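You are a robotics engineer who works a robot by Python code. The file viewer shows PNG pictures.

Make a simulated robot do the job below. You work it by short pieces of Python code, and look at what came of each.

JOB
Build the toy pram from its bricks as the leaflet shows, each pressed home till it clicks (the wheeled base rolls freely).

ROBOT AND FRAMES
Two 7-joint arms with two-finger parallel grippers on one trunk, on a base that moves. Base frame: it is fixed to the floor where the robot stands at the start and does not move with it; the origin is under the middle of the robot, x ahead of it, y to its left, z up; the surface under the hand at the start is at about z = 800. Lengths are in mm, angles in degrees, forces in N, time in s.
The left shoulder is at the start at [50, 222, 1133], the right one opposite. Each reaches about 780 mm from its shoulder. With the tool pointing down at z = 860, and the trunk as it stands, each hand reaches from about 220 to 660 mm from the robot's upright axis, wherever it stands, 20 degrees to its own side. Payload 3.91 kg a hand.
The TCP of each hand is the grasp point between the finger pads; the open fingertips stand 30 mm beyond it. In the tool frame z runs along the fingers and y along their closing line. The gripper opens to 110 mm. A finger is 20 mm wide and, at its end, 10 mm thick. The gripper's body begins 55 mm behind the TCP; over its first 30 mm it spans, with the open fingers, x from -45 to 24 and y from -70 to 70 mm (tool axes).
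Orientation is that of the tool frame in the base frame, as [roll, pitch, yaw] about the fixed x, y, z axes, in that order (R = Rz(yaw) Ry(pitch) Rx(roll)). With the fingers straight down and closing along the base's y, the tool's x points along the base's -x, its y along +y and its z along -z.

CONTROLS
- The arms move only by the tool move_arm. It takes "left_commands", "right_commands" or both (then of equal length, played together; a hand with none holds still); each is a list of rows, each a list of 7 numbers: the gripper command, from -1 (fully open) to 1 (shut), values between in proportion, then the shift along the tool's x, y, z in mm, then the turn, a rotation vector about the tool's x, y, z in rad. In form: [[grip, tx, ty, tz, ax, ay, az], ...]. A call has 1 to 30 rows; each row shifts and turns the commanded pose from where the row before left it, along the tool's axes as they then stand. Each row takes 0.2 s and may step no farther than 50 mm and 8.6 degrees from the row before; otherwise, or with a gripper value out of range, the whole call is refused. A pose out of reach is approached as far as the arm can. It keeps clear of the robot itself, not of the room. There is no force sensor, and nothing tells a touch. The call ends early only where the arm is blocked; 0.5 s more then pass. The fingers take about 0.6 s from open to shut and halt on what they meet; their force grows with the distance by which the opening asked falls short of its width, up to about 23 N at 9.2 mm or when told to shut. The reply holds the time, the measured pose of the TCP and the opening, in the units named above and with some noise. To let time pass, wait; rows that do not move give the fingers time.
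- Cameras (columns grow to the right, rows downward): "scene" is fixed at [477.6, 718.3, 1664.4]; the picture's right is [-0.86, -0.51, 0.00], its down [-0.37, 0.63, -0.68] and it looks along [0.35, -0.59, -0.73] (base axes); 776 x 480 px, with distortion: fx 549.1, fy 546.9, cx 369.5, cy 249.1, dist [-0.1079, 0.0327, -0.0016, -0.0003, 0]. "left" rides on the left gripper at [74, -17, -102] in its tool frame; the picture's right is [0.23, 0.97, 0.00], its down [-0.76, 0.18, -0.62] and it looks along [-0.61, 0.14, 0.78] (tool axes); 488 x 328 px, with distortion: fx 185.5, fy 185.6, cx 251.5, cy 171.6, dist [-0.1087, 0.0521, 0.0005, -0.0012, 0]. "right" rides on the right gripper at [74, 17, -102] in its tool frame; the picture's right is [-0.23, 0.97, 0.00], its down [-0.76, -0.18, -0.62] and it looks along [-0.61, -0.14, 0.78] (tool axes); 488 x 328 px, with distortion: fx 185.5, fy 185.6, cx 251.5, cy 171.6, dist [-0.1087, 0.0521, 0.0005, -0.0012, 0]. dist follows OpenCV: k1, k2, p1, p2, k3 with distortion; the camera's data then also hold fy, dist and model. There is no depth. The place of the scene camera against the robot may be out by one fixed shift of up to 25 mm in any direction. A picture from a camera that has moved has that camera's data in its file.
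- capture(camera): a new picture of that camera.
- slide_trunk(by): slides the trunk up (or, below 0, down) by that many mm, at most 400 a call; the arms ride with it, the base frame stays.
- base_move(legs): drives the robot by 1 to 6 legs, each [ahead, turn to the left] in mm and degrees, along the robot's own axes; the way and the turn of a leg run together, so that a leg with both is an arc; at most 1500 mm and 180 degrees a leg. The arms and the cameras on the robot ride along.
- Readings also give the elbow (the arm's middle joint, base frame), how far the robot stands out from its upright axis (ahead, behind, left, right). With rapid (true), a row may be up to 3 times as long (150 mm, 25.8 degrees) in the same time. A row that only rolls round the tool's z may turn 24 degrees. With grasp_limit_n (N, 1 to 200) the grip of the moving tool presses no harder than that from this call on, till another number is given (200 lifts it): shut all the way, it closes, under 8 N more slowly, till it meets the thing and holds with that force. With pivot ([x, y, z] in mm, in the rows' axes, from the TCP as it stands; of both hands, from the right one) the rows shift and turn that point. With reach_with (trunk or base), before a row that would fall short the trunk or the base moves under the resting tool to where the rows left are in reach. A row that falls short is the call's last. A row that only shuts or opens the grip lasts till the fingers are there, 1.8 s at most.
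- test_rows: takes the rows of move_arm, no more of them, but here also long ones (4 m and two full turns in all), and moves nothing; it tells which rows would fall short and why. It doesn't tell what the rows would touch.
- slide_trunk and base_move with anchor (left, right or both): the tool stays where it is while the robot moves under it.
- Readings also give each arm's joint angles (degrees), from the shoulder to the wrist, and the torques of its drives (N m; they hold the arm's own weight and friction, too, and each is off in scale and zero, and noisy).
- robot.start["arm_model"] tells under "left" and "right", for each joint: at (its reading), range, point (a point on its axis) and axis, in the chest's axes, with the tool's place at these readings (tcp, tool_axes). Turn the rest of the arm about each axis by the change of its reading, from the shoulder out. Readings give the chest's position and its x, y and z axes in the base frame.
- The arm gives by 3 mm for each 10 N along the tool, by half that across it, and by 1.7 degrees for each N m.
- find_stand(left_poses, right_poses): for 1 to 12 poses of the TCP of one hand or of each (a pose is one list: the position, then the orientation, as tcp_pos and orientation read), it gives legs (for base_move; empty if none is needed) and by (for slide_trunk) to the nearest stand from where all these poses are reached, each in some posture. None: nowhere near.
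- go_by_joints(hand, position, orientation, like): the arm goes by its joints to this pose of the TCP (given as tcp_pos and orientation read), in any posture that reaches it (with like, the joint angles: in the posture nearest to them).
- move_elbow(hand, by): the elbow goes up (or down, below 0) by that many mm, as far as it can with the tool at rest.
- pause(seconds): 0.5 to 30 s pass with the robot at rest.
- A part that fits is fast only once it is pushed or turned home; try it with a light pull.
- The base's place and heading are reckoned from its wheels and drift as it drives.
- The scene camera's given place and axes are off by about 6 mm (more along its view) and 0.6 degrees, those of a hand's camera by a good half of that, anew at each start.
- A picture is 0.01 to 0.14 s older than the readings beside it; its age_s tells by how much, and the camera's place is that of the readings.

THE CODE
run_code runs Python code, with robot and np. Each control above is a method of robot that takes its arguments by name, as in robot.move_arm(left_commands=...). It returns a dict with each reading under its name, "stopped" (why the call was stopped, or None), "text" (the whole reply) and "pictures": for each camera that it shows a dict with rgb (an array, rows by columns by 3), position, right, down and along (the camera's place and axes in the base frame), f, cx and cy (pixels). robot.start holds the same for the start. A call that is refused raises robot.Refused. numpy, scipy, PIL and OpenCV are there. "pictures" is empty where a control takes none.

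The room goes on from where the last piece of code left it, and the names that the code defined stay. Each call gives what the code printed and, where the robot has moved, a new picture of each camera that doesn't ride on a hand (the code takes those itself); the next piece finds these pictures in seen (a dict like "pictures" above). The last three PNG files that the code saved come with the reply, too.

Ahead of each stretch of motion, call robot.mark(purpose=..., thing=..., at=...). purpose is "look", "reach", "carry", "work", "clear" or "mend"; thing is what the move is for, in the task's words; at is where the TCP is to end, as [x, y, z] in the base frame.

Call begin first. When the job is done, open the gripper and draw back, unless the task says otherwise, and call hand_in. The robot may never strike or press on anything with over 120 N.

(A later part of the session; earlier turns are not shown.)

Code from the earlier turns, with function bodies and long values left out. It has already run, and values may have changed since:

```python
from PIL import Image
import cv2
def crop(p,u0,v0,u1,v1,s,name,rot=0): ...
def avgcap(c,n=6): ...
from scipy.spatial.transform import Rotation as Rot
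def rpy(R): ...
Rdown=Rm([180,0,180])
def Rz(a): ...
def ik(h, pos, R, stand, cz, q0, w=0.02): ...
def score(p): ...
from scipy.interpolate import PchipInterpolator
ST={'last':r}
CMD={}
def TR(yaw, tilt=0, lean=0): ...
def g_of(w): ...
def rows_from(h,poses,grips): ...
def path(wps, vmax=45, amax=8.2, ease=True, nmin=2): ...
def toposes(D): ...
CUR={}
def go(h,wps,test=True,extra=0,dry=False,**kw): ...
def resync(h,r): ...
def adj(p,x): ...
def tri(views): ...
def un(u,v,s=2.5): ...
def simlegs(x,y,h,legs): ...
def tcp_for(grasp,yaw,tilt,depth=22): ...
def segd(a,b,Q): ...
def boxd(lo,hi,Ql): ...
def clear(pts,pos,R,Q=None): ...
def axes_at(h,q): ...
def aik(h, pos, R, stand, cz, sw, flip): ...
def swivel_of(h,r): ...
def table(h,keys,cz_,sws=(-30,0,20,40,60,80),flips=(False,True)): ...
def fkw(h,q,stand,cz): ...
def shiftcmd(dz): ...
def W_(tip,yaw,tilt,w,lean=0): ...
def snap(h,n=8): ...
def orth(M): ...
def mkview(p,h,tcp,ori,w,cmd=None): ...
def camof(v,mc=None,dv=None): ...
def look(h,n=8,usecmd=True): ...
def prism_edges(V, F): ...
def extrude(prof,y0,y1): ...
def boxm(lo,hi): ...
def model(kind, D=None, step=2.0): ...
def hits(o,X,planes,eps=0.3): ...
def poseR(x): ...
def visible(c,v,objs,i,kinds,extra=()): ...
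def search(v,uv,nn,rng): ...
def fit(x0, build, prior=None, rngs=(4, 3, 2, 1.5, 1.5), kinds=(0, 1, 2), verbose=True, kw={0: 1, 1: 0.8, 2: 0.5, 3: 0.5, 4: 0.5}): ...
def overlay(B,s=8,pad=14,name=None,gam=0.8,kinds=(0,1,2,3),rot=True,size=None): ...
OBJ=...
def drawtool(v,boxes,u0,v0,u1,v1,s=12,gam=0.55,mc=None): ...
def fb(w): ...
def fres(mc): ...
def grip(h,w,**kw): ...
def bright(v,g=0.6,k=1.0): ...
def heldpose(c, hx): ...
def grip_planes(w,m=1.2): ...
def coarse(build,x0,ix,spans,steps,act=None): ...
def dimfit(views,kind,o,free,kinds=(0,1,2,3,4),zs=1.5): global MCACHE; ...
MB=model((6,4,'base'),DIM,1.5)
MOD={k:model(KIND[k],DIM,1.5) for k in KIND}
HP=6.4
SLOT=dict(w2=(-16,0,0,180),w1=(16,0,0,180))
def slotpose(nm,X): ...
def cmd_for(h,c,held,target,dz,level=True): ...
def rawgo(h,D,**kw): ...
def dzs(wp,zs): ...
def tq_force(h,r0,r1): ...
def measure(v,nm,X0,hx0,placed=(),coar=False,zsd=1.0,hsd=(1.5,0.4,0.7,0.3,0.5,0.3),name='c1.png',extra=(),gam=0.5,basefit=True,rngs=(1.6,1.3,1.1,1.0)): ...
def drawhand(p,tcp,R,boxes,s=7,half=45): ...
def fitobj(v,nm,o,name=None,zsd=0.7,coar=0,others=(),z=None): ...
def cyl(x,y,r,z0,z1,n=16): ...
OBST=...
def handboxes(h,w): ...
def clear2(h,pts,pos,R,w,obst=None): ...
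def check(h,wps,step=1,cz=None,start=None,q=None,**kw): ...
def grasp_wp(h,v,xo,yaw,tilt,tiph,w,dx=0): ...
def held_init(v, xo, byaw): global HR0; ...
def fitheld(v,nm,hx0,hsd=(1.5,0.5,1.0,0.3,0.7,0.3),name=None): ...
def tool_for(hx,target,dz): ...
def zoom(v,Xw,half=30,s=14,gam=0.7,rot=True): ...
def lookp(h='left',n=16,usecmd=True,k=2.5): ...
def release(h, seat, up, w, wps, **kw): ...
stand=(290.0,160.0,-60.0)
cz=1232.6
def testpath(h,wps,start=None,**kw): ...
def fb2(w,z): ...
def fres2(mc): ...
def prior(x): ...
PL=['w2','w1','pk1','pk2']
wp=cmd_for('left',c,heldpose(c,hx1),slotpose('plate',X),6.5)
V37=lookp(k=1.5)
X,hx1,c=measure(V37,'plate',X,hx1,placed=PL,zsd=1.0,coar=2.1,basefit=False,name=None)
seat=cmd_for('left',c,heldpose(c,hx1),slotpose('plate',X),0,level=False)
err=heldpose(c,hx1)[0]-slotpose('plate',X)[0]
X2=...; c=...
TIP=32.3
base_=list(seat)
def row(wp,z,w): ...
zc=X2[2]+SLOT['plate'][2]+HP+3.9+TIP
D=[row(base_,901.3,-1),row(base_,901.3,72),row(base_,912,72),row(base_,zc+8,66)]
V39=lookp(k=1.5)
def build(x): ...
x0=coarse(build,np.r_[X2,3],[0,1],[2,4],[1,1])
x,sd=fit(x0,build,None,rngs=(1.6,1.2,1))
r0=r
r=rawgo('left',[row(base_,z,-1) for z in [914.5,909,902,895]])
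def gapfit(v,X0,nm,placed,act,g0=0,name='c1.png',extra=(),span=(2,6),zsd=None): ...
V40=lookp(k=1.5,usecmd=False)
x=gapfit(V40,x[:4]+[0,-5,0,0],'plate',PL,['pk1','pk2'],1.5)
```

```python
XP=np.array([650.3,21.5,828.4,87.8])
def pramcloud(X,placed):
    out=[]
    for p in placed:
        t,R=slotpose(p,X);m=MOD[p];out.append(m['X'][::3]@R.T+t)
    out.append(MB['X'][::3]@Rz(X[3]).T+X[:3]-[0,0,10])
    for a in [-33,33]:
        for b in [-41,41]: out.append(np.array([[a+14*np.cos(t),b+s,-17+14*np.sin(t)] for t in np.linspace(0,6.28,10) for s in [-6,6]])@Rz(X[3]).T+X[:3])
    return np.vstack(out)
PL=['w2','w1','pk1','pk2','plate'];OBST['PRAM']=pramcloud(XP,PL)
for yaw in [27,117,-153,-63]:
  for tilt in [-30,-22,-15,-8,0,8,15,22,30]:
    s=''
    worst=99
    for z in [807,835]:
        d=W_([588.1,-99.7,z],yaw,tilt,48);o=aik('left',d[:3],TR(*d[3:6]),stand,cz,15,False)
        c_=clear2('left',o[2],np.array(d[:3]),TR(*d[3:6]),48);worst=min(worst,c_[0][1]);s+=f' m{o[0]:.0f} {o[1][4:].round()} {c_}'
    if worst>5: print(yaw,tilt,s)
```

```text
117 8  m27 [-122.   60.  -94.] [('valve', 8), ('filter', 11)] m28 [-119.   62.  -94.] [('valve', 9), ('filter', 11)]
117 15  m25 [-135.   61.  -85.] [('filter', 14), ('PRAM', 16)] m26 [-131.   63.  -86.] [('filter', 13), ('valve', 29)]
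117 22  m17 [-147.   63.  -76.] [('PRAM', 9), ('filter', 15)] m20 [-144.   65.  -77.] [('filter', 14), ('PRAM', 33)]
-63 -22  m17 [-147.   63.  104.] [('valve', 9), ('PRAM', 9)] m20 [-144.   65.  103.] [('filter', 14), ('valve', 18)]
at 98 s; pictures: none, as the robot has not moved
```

```python
wps=[W_([648,30,893],-100,0,20),W_([612,5,905],-165,5,46),W_([578,-62,885],-228,13,46),W_([584,-92,835],-243,15,46)]
st=row(base_,913,-1)
q=check('left',wps,start=st);check('left',[W_([588.1,-99.7,807],-243,15,46)],start=wps[-1],q=q);testpath('left',wps,start=st)
```

```text
[649.  31. 919. -96.   0.] [  74.   69. -101.  132. -113.   75.   30.] e 0.0 elb [ 798.  264. 1192.] [('PRAM', 11), ('tray', 76)]
[ 646.   29.  925. -104.    0.] [  75.   69. -101.  133. -112.   75.   23.] e 0.0 elb [ 799.  261. 1194.] [('PRAM', 16), ('tray', 82)]
[ 642.   27.  927. -112.    0.] [  76.   68. -102.  133. -111.   76.   16.] e 0.0 elb [ 799.  256. 1195.] [('PRAM', 19), ('tray', 86)]
[ 638.   25.  930. -120.    1.] [  77.   67. -102.  133. -111.   77.    9.] e 0.0 elb [ 800.  249. 1195.] [('PRAM', 21), ('valve', 80)]
[ 633.   22.  931. -128.    1.] [  77.   65. -102.  133. -111.   78.    3.] e 0.0 elb [ 800.  240. 1195.] [('PRAM', 23), ('valve', 71)]
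[ 628.   19.  933. -136.    2.] [  78.   63. -103.  133. -111.   79.   -3.] e 0.0 elb [ 800.  230. 1195.] [('PRAM', 24), ('valve', 67)]
[ 623.   15.  934. -144.    3.] [  79.   61. -104.  133. -111.   80.   -9.] e 0.0 elb [ 800.  219. 1195.] [('PRAM', 26), ('valve', 66)]
[ 617.   11.  934. -152.    4.] [  79.   59. -104.  133. -111.   81.  -14.] e 0.0 elb [ 800.  208. 1194.] [('PRAM', 27), ('valve', 69)]
[ 612.    7.  935. -160.    5.] [  80.   57. -105.  133. -112.   81.  -20.] e 0.0 elb [ 799.  198. 1195.] [('PRAM', 28), ('filter', 77)]
[ 608.    3.  935. -168.    5.] [  81.   55. -106.  133. -113.   82.  -26.] e 0.0 elb [ 798.  187. 1195.] [('PRAM', 28), ('filter', 74)]
[ 602.   -3.  934. -176.    6.] [  81.   53. -107.  133. -114.   82.  -32.] e 0.0 elb [ 796.  176. 1195.] [('PRAM', 28), ('filter', 72)]
[ 596.   -9.  933. -184.    7.] [  82.   51. -107.  133. -115.   82.  -37.] e 0.0 elb [ 793.  165. 1195.] [('PRAM', 28), ('filter', 70)]
[ 590.  -15.  932. -192.    8.] [  82.   48. -108.  133. -117.   82.  -43.] e 0.0 elb [ 790.  153. 1195.] [('PRAM', 27), ('filter', 71)]
[ 585.  -23.  929. -200.    9.] [  83.   46. -110.  132. -118.   82.  -48.] e 0.0 elb [ 787.  142. 1195.] [('PRAM', 27), ('valve', 62)]
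[ 580.  -31.  926. -207.   10.] [  83.   44. -111.  132. -120.   81.  -54.] e 0.0 elb [ 784.  132. 1196.] [('PRAM', 29), ('valve', 56)]
[ 576.  -41.  922. -215.   11.] [  83.   42. -112.  131. -122.   79.  -60.] e 0.0 elb [ 781.  123. 1196.] [('PRAM', 26), ('valve', 52)]
[ 574.  -51.  917. -223.   12.] [  84.   41. -113.  130. -124.   77.  -67.] e 0.0 elb [ 779.  117. 1197.] [('PRAM', 27), ('valve', 50)]
[ 574.  -62.  909. -231.   13.] [  84.   40. -115.  128. -126.   74.  -74.] e 0.0 elb [ 777.  113. 1196.] [('PRAM', 26), ('valve', 43)]
[ 578.  -77.  880. -239.   14.] [  82.   38. -118.  122. -130.   68.  -82.] e 0.0 elb [ 773.  107. 1186.] [('PRAM', 27), ('filter', 28)]
[ 580.  -85.  864. -243.   15.] [  80.   37. -119.  119. -132.   64.  -86.] e 0.0 elb [ 770.  103. 1180.] [('filter', 20), ('PRAM', 32)]
[ 583.  -89.  850. -243.   15.] [  79.   36. -120.  116. -134.   63.  -86.] e 0.0 elb [ 767.  101. 1173.] [('filter', 17), ('PRAM', 26)]
[ 585.  -93.  836. -243.   15.] [  77.   35. -120.  114. -135.   61.  -87.] e 0.0 elb [ 764.   98. 1165.] [('filter', 14), ('PRAM', 16)]
21 every row is in reach
at 98 s; pictures: scene
```

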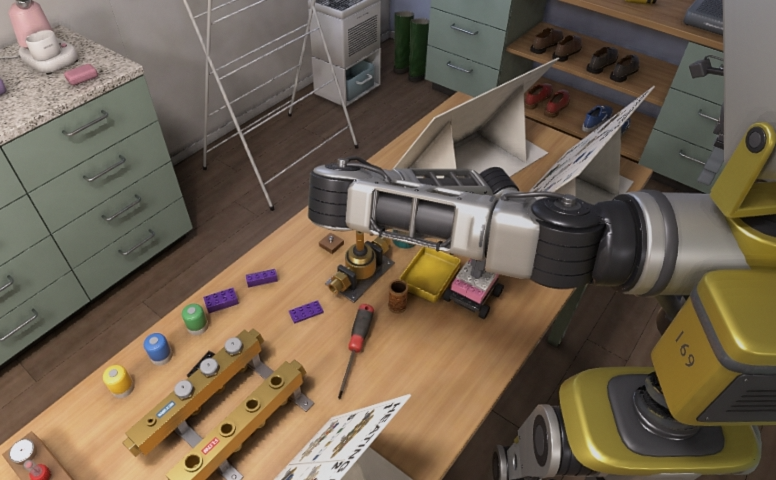

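```python
robot.mark(purpose='reach',thing='grey 2x2 brick',at=[585,-93,837])
D=np.r_[[st],path([st]+wps)];r=rawgo('left',D.tolist())
V41=lookp(k=1.5);xo=fitobj(V41,'grey',OBJ['grey'],'c1.png',zsd=1.5,coar=3)
crop(V41,0,0,488,328,2.5,'c2.png',rot=180)
```

```text
cmd [ 580.5  -85.1  864.  -243.    15.     0. ] meas [579.0, -86.9, 861.5] [179.7, 14.9, 117.1] w 45.9 tq [10.23, 0.72, 5.13, 2.9, -0.3, 0.01, -0.04]
coarse [(1550, [590.1, -100.7, 27.1]), (1465, [590.1, -100.7, 29.1]), (1463, [590.1, -100.7, 25.1])]
fit n 219 mad 0.47
grey [ 589.2  -100.44  798.26   25.36] [0.37 0.47 0.65 0.5 ]
at 103 s; pictures: scene, c1.png, c2.png
```

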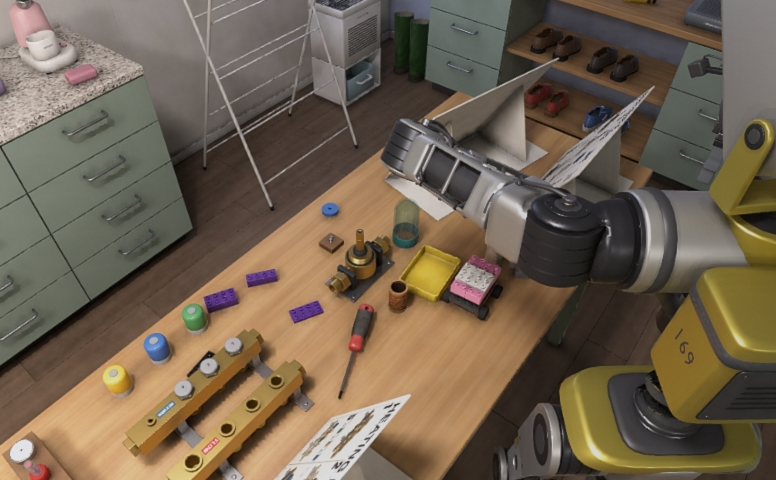

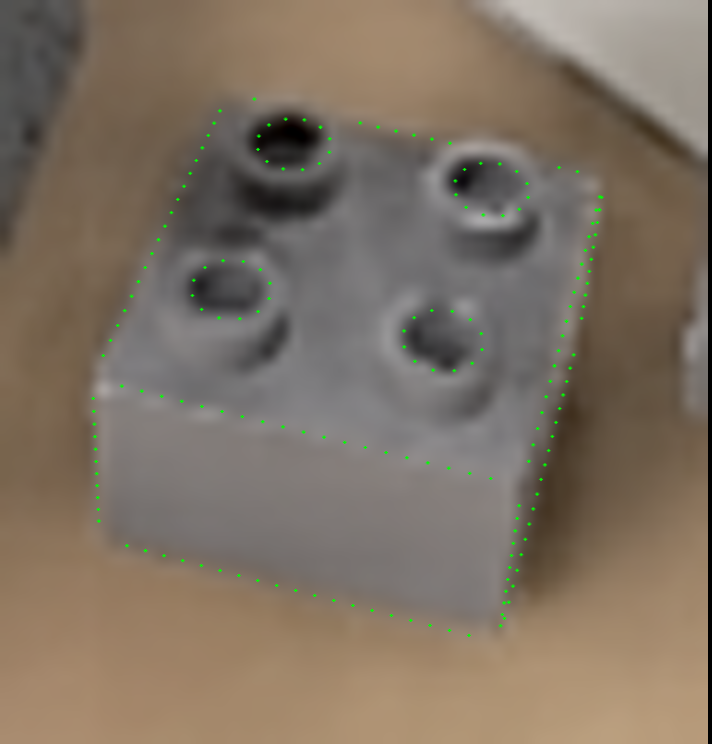

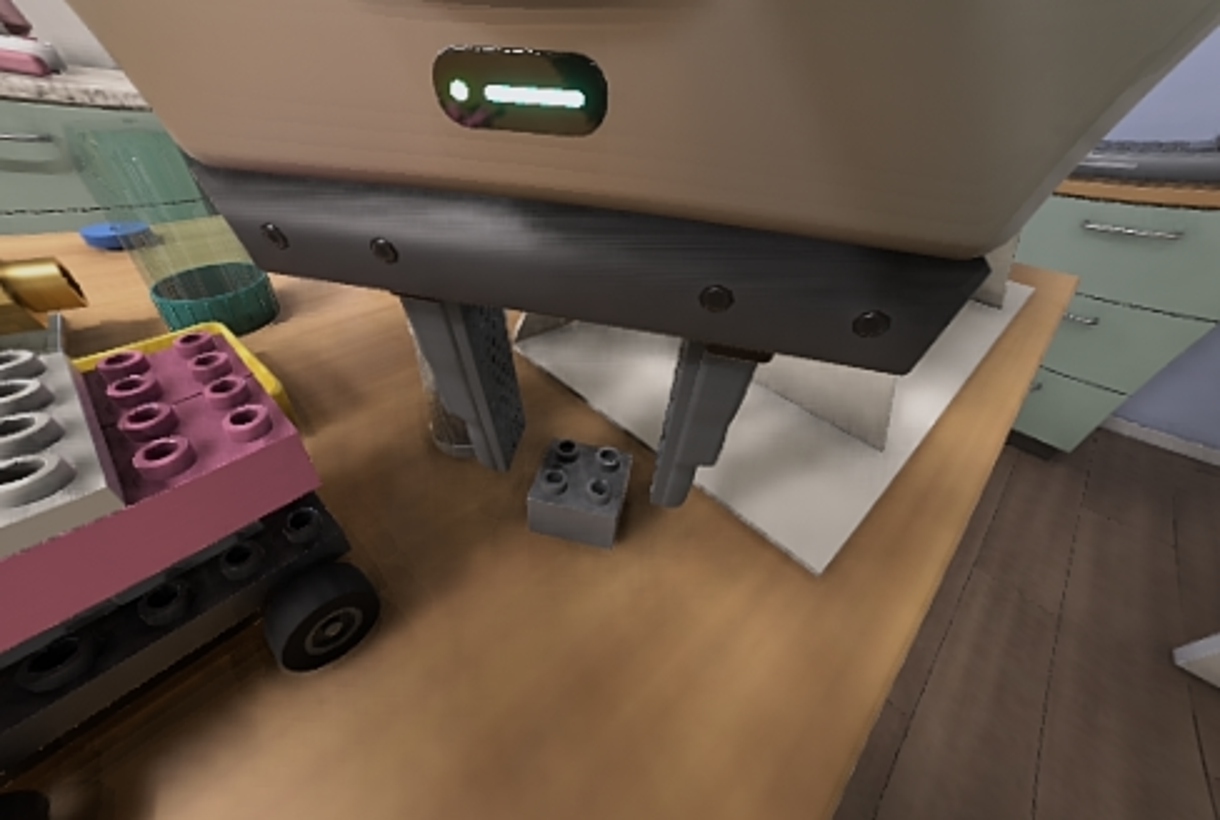

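```python
wp=grasp_wp('left',V41,xo,-243.4,15,10.5,44,dx=2.5);print(np.round(wp,2))
r=go('left',[wp],vmax=15);r=grip('left',-1);print(r['left_tcp_pos'],r['left_orientation'],r['left_grip_width'])
V42=lookp(k=2);hx0=held_init(V42,[xo[0],xo[1],797.8],26.6+90);hx=fitheld(V42,'grey',hx0,name='c1.png',hsd=(1.5,.5,1.5,.3,.4,.3))
print('right swivel',swivel_of('right',r),CUR['right'])
for tl in [-80,-75]:
  for xt in [640,590]:
    d=W_([xt,22,854+(640-xt)*0.18],-2.3,tl,110);s=f'{tl} {xt} '
    for sw in [-40,-20,0,20]:
        o=aik('right',d[:3],TR(*d[3:6]),stand,cz,sw,False);s+=f'| {sw}: m{o[0]:.0f} {o[1].round().astype(int).tolist()} '
    print(s)
```

```text
[ 585.22  -89.57  838.97 -243.47   15.      0.      0.2 ]
[585.4, -91.6, 838.2] [179.8, 14.8, 116.3] 30.7
fit n 154 mad 0.33
held [ 0.55  0.42 42.08  0.06  0.11 -0.11] [0.43 0.19 0.73 0.29 0.36 0.27] from [ 0.66  0.3  42.64  0.    0.    0.  ]
right swivel 9.505697239342041 [np.float64(345.7), np.float64(-193.8), np.float64(1165.6), np.float64(-4.399999999999985), np.float64(0.2000000000000003), np.float64(-0.09999999999999418), np.float64(-1.0)]
-80 640 | -40: m27 [33, 4, -104, 86, 120, 40, 100] | -20: m22 [45, -1, -119, 86, 127, 51, 111] | 0: m14 [56, -9, -133, 86, 136, 62, 122] | 20: m1 [65, -19, -146, 86, 145, 70, 133] 
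-80 590 | -40: m35 [33, 12, -107, 97, 120, 44, 98] | -20: m24 [46, 6, -123, 97, 126, 57, 108] | 0: m10 [58, -4, -137, 97, 134, 68, 119] | 20: m-2 [67, -16, -149, 97, 143, 79, 131] 
-75 640 | -40: m27 [34, 4, -103, 90, 133, 40, 89] | -20: m22 [47, -1, -118, 90, 137, 50, 103] | 0: m14 [58, -9, -131, 90, 143, 59, 117] | 20: m3 [68, -19, -144, 90, 151, 67, 130] 
-75 590 | -40: m33 [34, 12, -106, 101, 131, 45, 88] | -20: m25 [48, 6, -122, 101, 135, 56, 102] | 0: m12 [60, -4, -135, 101, 141, 66, 115] | 20: m1 [69, -15, -146, 101, 149, 75, 129]
at 104 s; pictures: scene, c1.png
```

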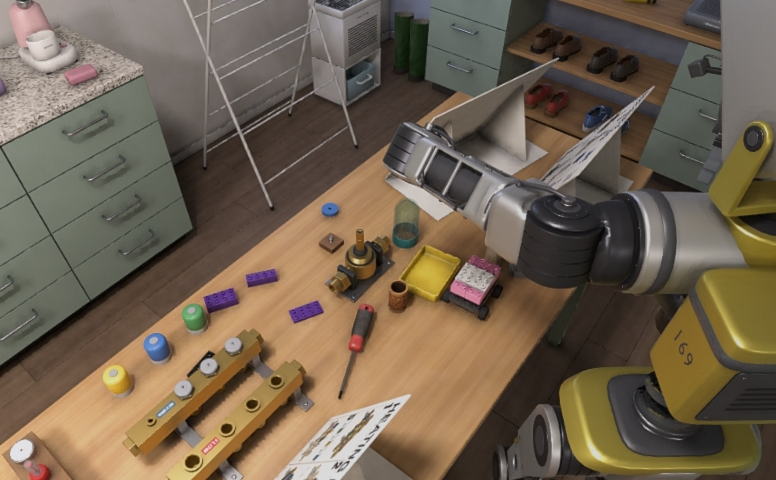

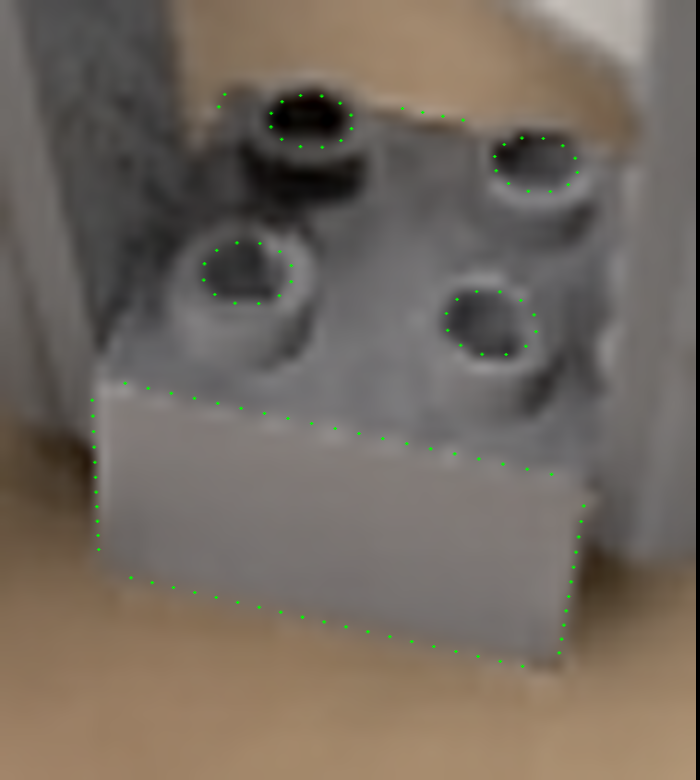

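```python
qr=np.array(r['right_joint angles'])
so=W_([575,20,868],-2.3,-80,110)
def toW(p,R,g,ref):
    e=Rot.from_matrix(R@(Rz(180)@Rdown).T).as_euler('ZYX',degrees=True);e[0]+=360*round((ref-e[0])/360);return list(p)+list(e)+[g]
Rb=Rz(stand[2]);ob=np.array([stand[0],stand[1],0])
BODY=np.array([[x_,y_,z_] for x_ in [-60,0,45] for y_ in np.linspace(-150,150,11) for z_ in [830,870,915]]+[[70,y_,z_] for y_ in [-60,0,60] for z_ in [800,860]],float)
BODY=np.r_[BODY,cyl(-10,0,70,915,1130)]@Rb.T+ob
for sw in [-10,-25]:
  o=aik('right',so[:3],TR(*so[3:6]),stand,cz,sw,True);print(sw,o[0],o[1])
  for t in np.linspace(0,1,11):
    p,R,pts=fkw('right',qr+t*(o[1]-qr),stand,cz);print(round(t,1),p.round(),R[:,2].round(2),'wr',pts[5].round(),'el',pts[3].round(),clear2('right',pts,p,R,110,dict(OBST,body=BODY)))
```

```text
-10 16.084575077139988 [  52.8     3.36 -130.92  101.    -50.97  -64.34  -66.92]
0.0 [ 346. -193. 1169.] [-0. -0. -1.] wr [ 347. -193. 1359.] el [  69. -269. 1336.] [('body', 131), ('valve', 188)]
0.1 [ 395. -162. 1125.] [ 0.12  0.21 -0.97] wr [ 372. -202. 1310.] el [  94. -280. 1315.] [('valve', 118), ('body', 131)]
0.2 [ 438. -129. 1088.] [ 0.24  0.39 -0.89] wr [ 392. -203. 1257.] el [ 118. -287. 1290.] [('valve', 69), ('body', 131)]
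0.3 [ 477.  -97. 1056.] [ 0.37  0.52 -0.77] wr [ 406. -197. 1202.] el [ 140. -291. 1261.] [('valve', 39), ('body', 131)]
0.4 [ 510.  -70. 1027.] [ 0.5   0.59 -0.63] wr [ 415. -182. 1147.] el [ 160. -290. 1231.] [('valve', 20), ('body', 131)]
0.5 [ 537.  -47. 1000.] [ 0.63  0.6  -0.5 ] wr [ 417. -161. 1095.] el [ 178. -285. 1198.] [('valve', 17), ('PRAM', 108)]
0.6 [557. -29. 973.] [ 0.75  0.54 -0.38] wr [ 414. -133. 1045.] el [ 194. -276. 1165.] [('valve', 16), ('PRAM', 75)]
0.7 [568. -15. 946.] [ 0.85  0.44 -0.29] wr [ 406.  -98. 1001.] el [ 208. -262. 1132.] [('valve', 34), ('PRAM', 50)]
0.8 [570.  -2. 919.] [ 0.93  0.3  -0.23] wr [394. -59. 962.] el [ 219. -243. 1100.] [('PRAM', 31), ('filter', 52)]
0.9 [562.   9. 894.] [ 0.97  0.14 -0.19] wr [378. -17. 931.] el [ 228. -221. 1070.] [('PRAM', 26), ('filter', 58)]
1.0 [545.  21. 873.] [ 0.98 -0.04 -0.17] wr [358.  29. 906.] el [ 235. -194. 1042.] [('body', 27), ('PRAM', 43)]
-25 26.955712663780446 [  43.47    9.98 -120.04  101.    -56.23  -54.88  -74.99]
0.0 [ 346. -193. 1169.] [-0. -0. -1.] wr [ 347. -193. 1359.] el [  69. -269. 1336.] [('body', 131), ('valve', 188)]
0.1 [ 393. -165. 1126.] [ 0.12  0.21 -0.97] wr [ 370. -204. 1310.] el [  91. -281. 1311.] [('valve', 119), ('body', 131)]
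0.2 [ 435. -134. 1089.] [ 0.25  0.39 -0.89] wr [ 388. -208. 1258.] el [ 112. -288. 1281.] [('valve', 70), ('body', 131)]
0.3 [ 472. -104. 1058.] [ 0.37  0.52 -0.76] wr [ 401. -204. 1203.] el [ 130. -292. 1249.] [('valve', 39), ('body', 131)]
0.4 [ 505.  -77. 1030.] [ 0.51  0.6  -0.62] wr [ 409. -191. 1148.] el [ 147. -291. 1215.] [('valve', 20), ('body', 131)]
0.5 [ 532.  -55. 1005.] [ 0.63  0.61 -0.48] wr [ 412. -171. 1095.] el [ 160. -285. 1179.] [('valve', 20), ('filter', 115)]
0.6 [552. -36. 979.] [ 0.75  0.56 -0.35] wr [ 409. -142. 1045.] el [ 172. -274. 1142.] [('valve', 17), ('PRAM', 86)]
0.7 [565. -21. 952.] [ 0.85  0.45 -0.25] wr [ 402. -107. 1000.] el [ 180. -258. 1106.] [('valve', 33), ('PRAM', 61)]
0.8 [568.  -7. 925.] [ 0.93  0.31 -0.19] wr [391. -67. 961.] el [ 186. -237. 1072.] [('PRAM', 41), ('filter', 55)]
0.9 [562.   6. 898.] [ 0.98  0.14 -0.17] wr [376. -21. 930.] el [ 190. -212. 1040.] [('PRAM', 29), ('filter', 57)]
1.0 [545.  21. 873.] [ 0.98 -0.04 -0.17] wr [358.  29. 906.] el [ 191. -182. 1011.] [('body', 27), ('PRAM', 43)]
at 104 s; pictures: none, as the robot has not moved
```

```python
so=W_([592,21,863.5],-2.3,-80,110)
qe=aik('right',so[:3],TR(*so[3:6]),stand,cz,-12,True)[1]
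qv=(qr+qe)/2+np.array([0,-11,0,6,0,0,0])
f=PchipInterpolator([0,0.5,1],np.array([qr,qv,qe]))
p0,R0_,_=fkw('right',qr,stand,cz);pe,Re,_=fkw('right',qe,stand,cz)
def jpose(t):
    p,R,pts=fkw('right',f(t),stand,cz)
    dp=(1-t)*(CMD['right'][0]-p0)+t*(np.array(so[:3])-pe)
    a0=Rot.from_matrix(CMD['right'][1]@R0_.T).as_rotvec();a1=Rot.from_matrix(TR(*so[3:6])@Re.T).as_rotvec()
    return p+dp,Rot.from_rotvec((1-t)*a0+t*a1).as_matrix()@R,pts
N=22;u=np.arange(1,N+1)/N;ts=u*u*(3-2*u)*0.75+0.25*u
RP=[jpose(t) for t in ts]
hov=tool_for(hx,slotpose('grey',XP),17);hov[3]=(hov[3]+180)%360-180;hov[1]+=1.5;print(np.round(hov,1))
lw=[W_([584,-92,840],-243,15,-1),W_([590,-50,895],-225,15,-1),W_([635,35,915],-175,15,-1),W_([650,68,908],-120,15,-1),hov]
DL=path([CUR['left']]+lw);print(len(DL));DL=np.r_[DL,np.repeat(DL[-1:],max(0,N-len(DL)),0)]
def handcloud(h,p,R,pts,w):
    Q=[np.array([[a,b,c_] for a in np.linspace(lo[0],hi[0],3) for b in np.linspace(lo[1],hi[1],4) for c_ in np.linspace(lo[2],hi[2],3)])@R.T+p for lo,hi in handboxes(h,w)]
    s=np.random.RandomState(0).randn(60,3);s/=np.linalg.norm(s,axis=1,keepdims=True)
    return np.vstack(Q+[pts[5]+60*s,p-140*R[:,2]+46*s]+[pts[3]+(pts[5]-pts[3])*t+52*s for t in [0,.3,.6]])
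q=qr.copy();ql=r['left_joint angles']
for i in range(max(N,len(DL))):
    p,R,_=RP[min(i,N-1)];d=DL[i]
    q,e,pts=ik('right',p,R,stand,cz,q);ql,el,ptl=ik('left',d[:3],TR(*d[3:6]),stand,cz,ql)
    print(i,p.round(),q.round(),round(e,1),clear2('right',pts,p,R,110,dict(OBST,body=BODY,left=handcloud('left',d[:3],TR(*d[3:6]),ptl,32))),'L',d[:4].round(),ql[3].round(),clear2('left',ptl,d[:3],TR(*d[3:6]),32)[0])
rowsR=rows_from('right',[(p,R) for p,R,_ in RP]+[RP[-1][:2]]*(len(DL)-N),[-1]*len(DL));psL,gsL=toposes(DL);rowsL=rows_from('left',psL,gsL)
print(np.abs(np.linalg.norm(np.array(rowsR)[:,1:4],axis=1)).max(),np.degrees(np.linalg.norm(np.array(rowsR)[:,4:],axis=1)).max())
print(robot.test_rows(left_commands=rowsL,right_commands=rowsR)['text'])
```

```text
[652.2  60.6 926.3 -92.3  15.   -0.1   1. ]
21
0 [ 355. -186. 1157.] [114.  41. -93. 121. -66.  91.  22.] 0.0 [('body', 131), ('left', 169)] L [ 581.  -87.  860. -243.] 118.0 ('filter', 24)
1 [ 368. -172. 1144.] [112.  39. -92. 121. -66.  88.  20.] 0.0 [('body', 131), ('left', 140)] L [ 581.  -71.  897. -238.] 126.0 ('filter', 33)
2 [ 384. -154. 1129.] [108.  36. -92. 121. -66.  84.  18.] 0.0 [('left', 119), ('valve', 131)] L [ 583.  -55.  917. -230.] 130.0 ('PRAM', 27)
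3 [ 402. -130. 1111.] [104.  33. -92. 120. -67.  79.  15.] 0.0 [('left', 101), ('valve', 109)] L [ 586.  -39.  926. -222.] 134.0 ('PRAM', 28)
4 [ 420. -102. 1092.] [ 99.  30. -92. 120. -68.  74.  12.] 0.0 [('left', 86), ('valve', 87)] L [ 591.  -24.  932. -214.] 136.0 ('PRAM', 31)
5 [ 438.  -71. 1075.] [ 94.  27. -92. 119. -69.  69.   8.] 0.0 [('left', 57), ('valve', 69)] L [ 598.   -9.  936. -207.] 138.0 ('PRAM', 29)
6 [ 455.  -38. 1059.] [ 88.  24. -92. 119. -70.  62.   5.] 0.0 [('left', 38), ('valve', 59)] L [ 606.    4.  940. -199.] 139.0 ('PRAM', 31)
7 [ 472.   -5. 1045.] [ 82.  21. -92. 118. -73.  56.   1.] 0.0 [('left', 21), ('valve', 61)] L [ 615.   17.  942. -191.] 140.0 ('PRAM', 32)
8 [ 488.   25. 1034.] [ 76.  18. -92. 117. -75.  49.  -2.] 0.0 [('left', 6), ('valve', 71)] L [ 622.   27.  943. -183.] 141.0 ('PRAM', 33)
9 [ 504.   50. 1026.] [ 70.  16. -93. 116. -79.  42.  -5.] 0.0 [('left', 0), ('valve', 72)] L [ 627.   34.  944. -175.] 141.0 ('PRAM', 34)
10 [ 520.   68. 1017.] [ 65.  15. -94. 115. -83.  34.  -8.] 0.0 [('left', 0), ('valve', 67)] L [ 631.   40.  944. -167.] 140.0 ('PRAM', 34)
11 [ 535.   79. 1008.] [ 60.  14. -95. 114. -90.  26.  -8.] 0.0 [('left', -4), ('valve', 70)] L [ 634.   46.  943. -159.] 140.0 ('PRAM', 33)
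12 [549.  84. 997.] [  53.   14.  -95.  112. -101.   20.   -4.] 0.0 [('left', 0), ('PRAM', 80)] L [ 637.   51.  942. -151.] 139.0 ('PRAM', 32)
13 [562.  85. 984.] [  43.   13.  -91.  110. -115.   19.   -0.] 0.0 [('left', 0), ('PRAM', 67)] L [ 640.   55.  941. -144.] 138.0 ('PRAM', 31)
14 [572.  81. 969.] [  33.   13.  -85.  108. -128.   19.    0.] 0.0 [('left', 9), ('PRAM', 55)] L [ 642.   58.  940. -136.] 137.0 ('PRAM', 30)
15 [579.  73. 951.] [  23.   12.  -80.  106. -139.   18.   -1.] 0.0 [('left', 22), ('PRAM', 41)] L [ 644.   61.  939. -128.] 136.0 ('PRAM', 28)
16 [581.  64. 934.] [  14.   11.  -75.  104. -148.   16.   -3.] 0.0 [('PRAM', 26), ('left', 35)] L [ 646.   61.  937. -120.] 135.0 ('PRAM', 27)
17 [581.  53. 916.] [   6.   10.  -70.  102. -156.   14.   -6.] 0.0 [('PRAM', 14), ('body', 28)] L [ 648.   61.  935. -112.] 133.0 ('PRAM', 25)
18 [577.  43. 900.] [  -1.    8.  -65.  101. -162.   12.   -9.] 0.0 [('body', 1), ('PRAM', 10)] L [ 650.   61.  932. -104.] 132.0 ('PRAM', 22)
19 [572.  34. 886.] [  -7.    6.  -60.   99. -162.   10.  -17.] 0.0 [('body', -22), ('PRAM', 13)] L [651.  61. 928. -96.] 130.0 ('PRAM', 19)
20 [567.  27. 876.] [ -11.    5.  -56.   98. -162.    8.  -23.] 0.0 [('body', -36), ('PRAM', 21)] L [652.  61. 926. -92.] 129.0 ('PRAM', 18)
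21 [562.  22. 869.] [ -13.    4.  -54.   97. -162.    7.  -27.] 0.0 [('body', -39), ('PRAM', 26)] L [652.  61. 926. -92.] 129.0 ('PRAM', 18)
40.5969180455376 8.42945759158481
every row is in reach
at 104 s; pictures: scene
```

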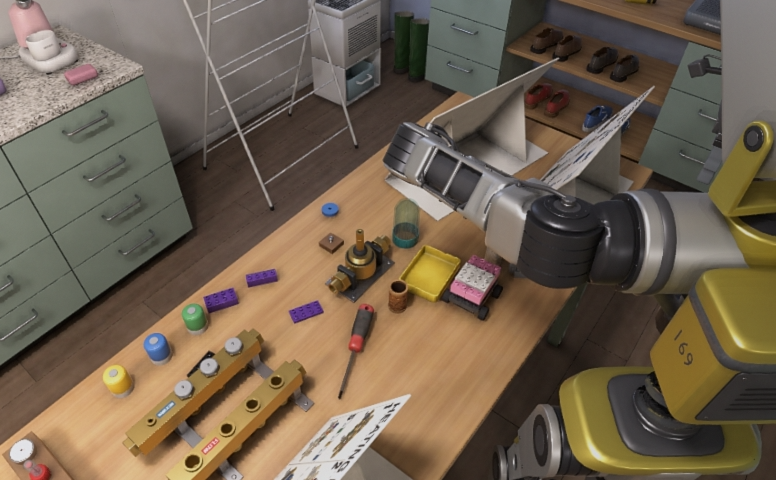

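```python
robot.mark(purpose='carry',thing='grey 2x2 brick',at=[652,60,909])
lw=[W_([584,-92,840],-243,15,-1),W_([590,-50,890],-225,15,-1),W_([632,25,908],-175,15,-1),W_([650,65,905],-120,15,-1),hov]
r=go('left',lw);print(r['left_tcp_pos'],r['left_orientation'],r['left_grip_width'],r['left_elbow'])
V43=lookp(k=1.5);X,hx1,c=measure(V43,'grey',XP,hx,placed=PL,zsd=1.5,coar=6,basefit=False)
cmd_for('left',c,heldpose(c,hx1),slotpose('grey',X),6.5)
pl,Rl,ptl=fkw('left',r['left_joint angles'],stand,cz);LC_=handcloud('left',pl,Rl,ptl,32)
for tip,yaw,tl,sw in [([592,21,863.5],-2.3,-80,-12),([560,20,880],0,-76,-10),([555,25,900],5,-72,-10),([545,20,920],5,-70,-5),([540,35,930],12,-70,-5),([545,35,900],10,-75,0),([560,45,900],14,-75,-5)]:
    d=W_(tip,yaw,tl,110);o=aik('right',d[:3],TR(*d[3:6]),stand,cz,sw,True);worst={}
    for t in np.linspace(0,1,21):
        p,R,pts=fkw('right',qr+t*(o[1]-qr),stand,cz)
        for k,Q in dict(valve=OBST['valve'],PRAM=OBST['PRAM'],body=BODY,left=LC_).items(): worst[k]=min(worst.get(k,999),clear2('right',pts,p,R,110,{k:Q})[0][1])
    print(tip,yaw,tl,sw,round(o[0]),o[1].round(),worst)
```

```text
[652.0, 59.2, 925.9] [-180.0, 15.2, -92.1] 30.7 [804.3, 243.7, 1190.5]
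coarse [(9601, [650.6, 21.8, 87.8]), (9390, [650.6, 22.5, 87.8]), (9325, [649.9, 21.8, 87.8])]
fit n 949 mad 0.32
pram [650.37  22.1  828.32  87.84] [0.05 0.07 0.17 0.08] held [ 0.69  0.38 42.07  0.06  0.13 -0.17] [0.34 0.16 0.52 0.28 0.41 0.27]
brick minus slot [ 0.48  0.2  17.51] rot needed [-0.12  0.14 -0.1 ]
[592, 21, 863.5] -2.3 -80 -12 19 [  51.    2. -128.   97.  -51.  -61.  -67.] {'valve': 6, 'PRAM': 17, 'body': 34, 'left': 18}
[560, 20, 880] 0 -76 -10 18 [  55.    7. -129.  109.  -46.  -61.  -73.] {'valve': 25, 'PRAM': 43, 'body': 30, 'left': 34}
[555, 25, 900] 5 -72 -10 22 [  58.   11. -125.  115.  -38.  -55.  -81.] {'valve': 35, 'PRAM': 59, 'body': 43, 'left': 41}
[545, 20, 920] 5 -70 -5 20 [  64.   11. -127.  121.  -32.  -58.  -82.] {'valve': 45, 'PRAM': 80, 'body': 45, 'left': 35}
[540, 35, 930] 12 -70 -5 21 [  65.   14. -125.  123.  -32.  -49.  -86.] {'valve': 53, 'PRAM': 85, 'body': 54, 'left': 29}
[545, 35, 900] 10 -75 0 14 [  64.    9. -133.  115.  -46.  -55.  -71.] {'valve': 39, 'PRAM': 58, 'body': 47, 'left': 50}
[560, 45, 900] 14 -75 -5 20 [  60.   10. -127.  112.  -46.  -45.  -74.] {'valve': 35, 'PRAM': 47, 'body': 57, 'left': 47}
at 109 s; pictures: scene, c1.png
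```

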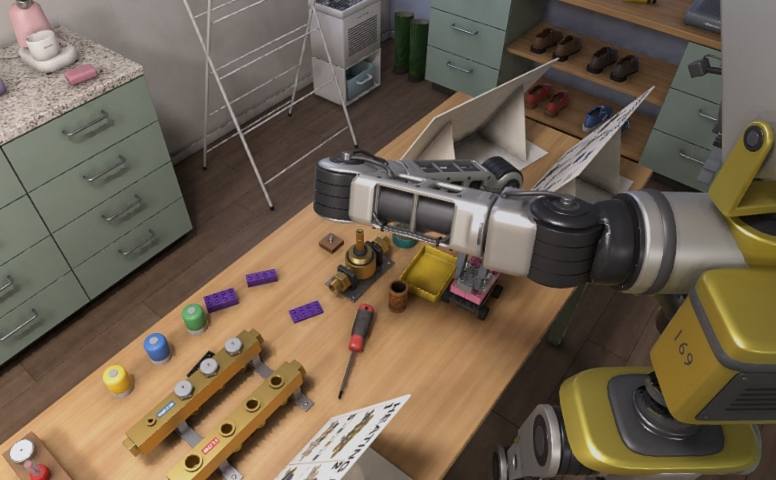

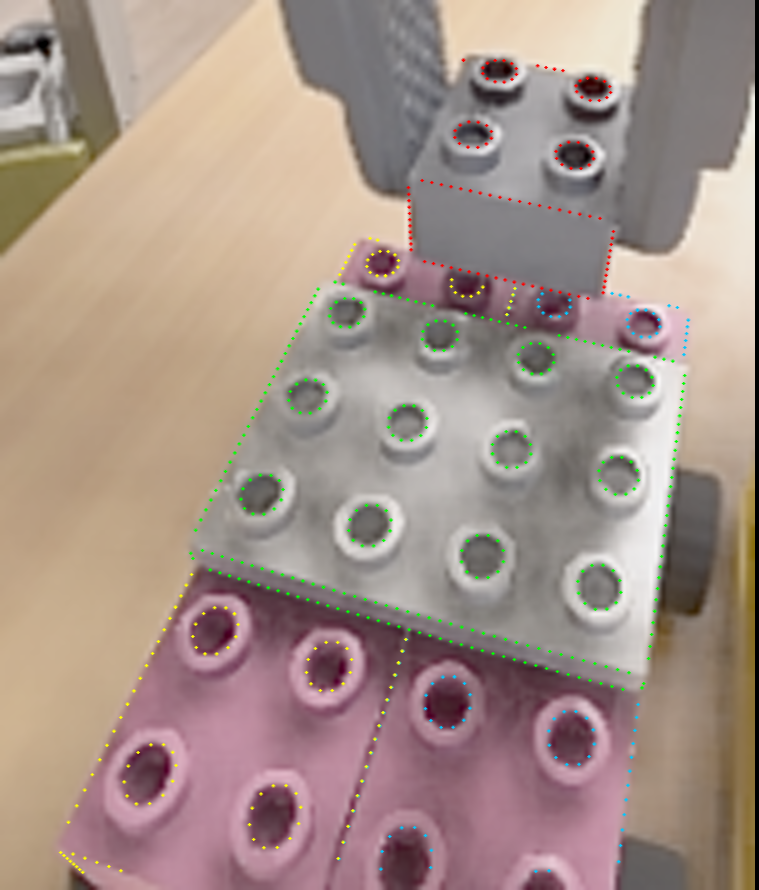

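```python
XP=X.copy();hxg=hx1.copy()
d=W_([545,35,902],10,-75,110);o=aik('right',d[:3],TR(*d[3:6]),stand,cz,-2,True)
robot.mark(purpose='reach',thing='pram body',at=[610,23,859])
try:
    r=robot.go_by_joints(hand='right',position=[float(a) for a in d[:3]],orientation=rpy(TR(*d[3:6])),like=o[1].tolist())
    print(o[1].round(),r['text']);ST['last']=r;resync('right',r);CUR['right'][3]=(CUR['right'][3]+180)%360-180;print(np.round(CUR['right'],1))
    VR1=lookp('right',k=1.5);crop(VR1,0,0,488,328,3,'c1.png',rot=180)
except robot.Refused as e: print('refused',e)
```

```text
[  62.   10. -131.  115.  -46.  -54.  -72.] time_s: 112.7
left_tcp_pos: [652.0, 59.6, 925.6]
left_orientation: [-179.8, 15.1, -92.3]
left_grip_width: 30.7
left_joint angles: [76.2, 65.4, -102.5, 129.4, -102.4, 87.3, 33.9]
left_joint torques: [7.51, 1.72, 4.68, 2.09, 0.18, 0.23, 0.03]
left_elbow: [801.9, 239.6, 1193.6]
right_tcp_pos: [514.7, 30.9, 909.5]
right_orientation: [-179.6, -75.2, 9.7]
right_grip_width: 110.0
right_joint angles: [60.5, 11.8, -129.1, 115.7, -46.3, -51.5, -74.8]
right_joint torques: [8.88, -1.21, 3.78, 3.52, -0.58, -0.16, 0.03]
right_elbow: [206.5, -235.0, 1076.3]
trunk travel left (down, up): [-471.0, 11.0]
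robot x, y, heading: [291.7, 161.5, -59.9]
stands out: [387.0, 293.0, 547.0, 334.0]
chest position: [289.7, 159.1, 1230.6]
chest axes: [[0.4993, -0.8664, 0.0], [0.8664, 0.4993, 0.0001], [-0.0001, 0.0, 1.0]]
[514.7  30.9 909.5   9.7 -75.2   0.4  -1. ]
at 113 s; pictures: scene, c1.png
```

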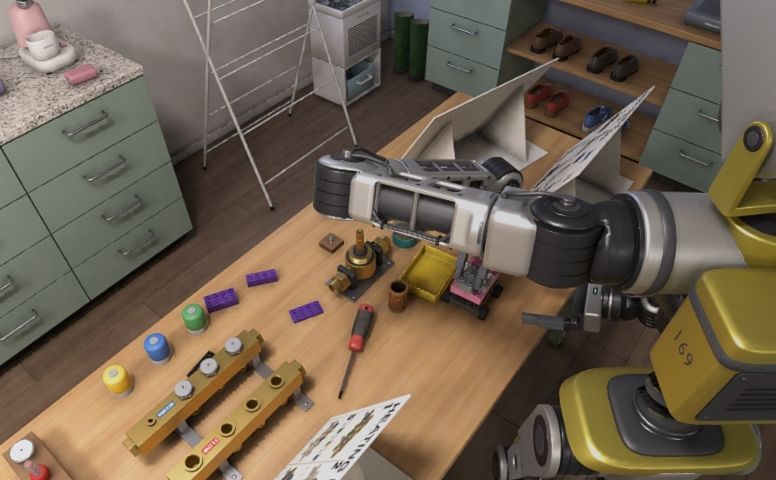

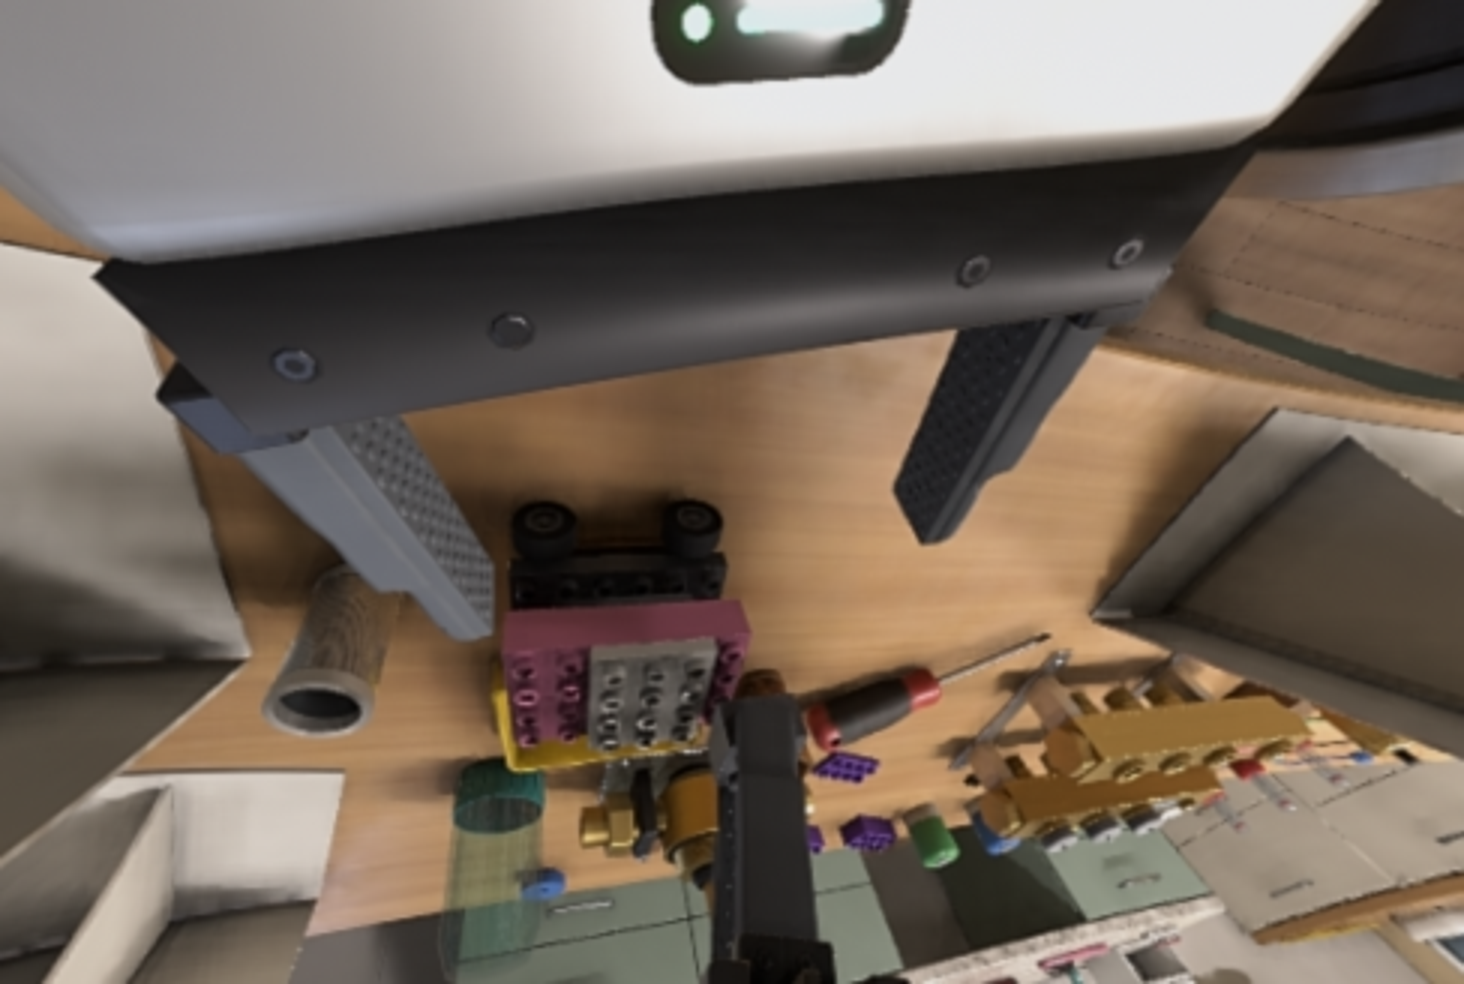

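```python
import inspect
im=(255*(VR1['rgbf']/255)**0.6).astype(np.uint8)
Image.fromarray(cv2.resize(im,None,fx=2.5,fy=2.5,interpolation=cv2.INTER_CUBIC)).save('a.png')
s=avgcap('scene',4);Image.fromarray(cv2.resize(s['rgb'],None,fx=1.6,fy=1.6,interpolation=cv2.INTER_CUBIC)).save('b.png')
print(VR1['tcp'],VR1['Rt'].round(3))
print(BODY); print(OBST.keys())
```

```text
[515.75  31.03 909.31] [[ 0.25  0.17  0.95]
 [ 0.04 -0.98  0.17]
 [ 0.97 -0.   -0.26]]
[[ 130.1   136.96  830.  ]
 [ 130.1   136.96  870.  ]
 [ 130.1   136.96  915.  ]
 ...
 [ 294.14   99.26 1130.  ]
 [ 289.57  133.96 1130.  ]
 [ 285.    168.66 1130.  ]]
dict_keys(['bowl', 'filter', 'dirty', 'valve', 'green', 'blue', 'manif', 'tray', 'pram', 'heat', 'screw', 'tap', 'block', 'PRAM'])
at 113 s; pictures: a.png, b.png
```

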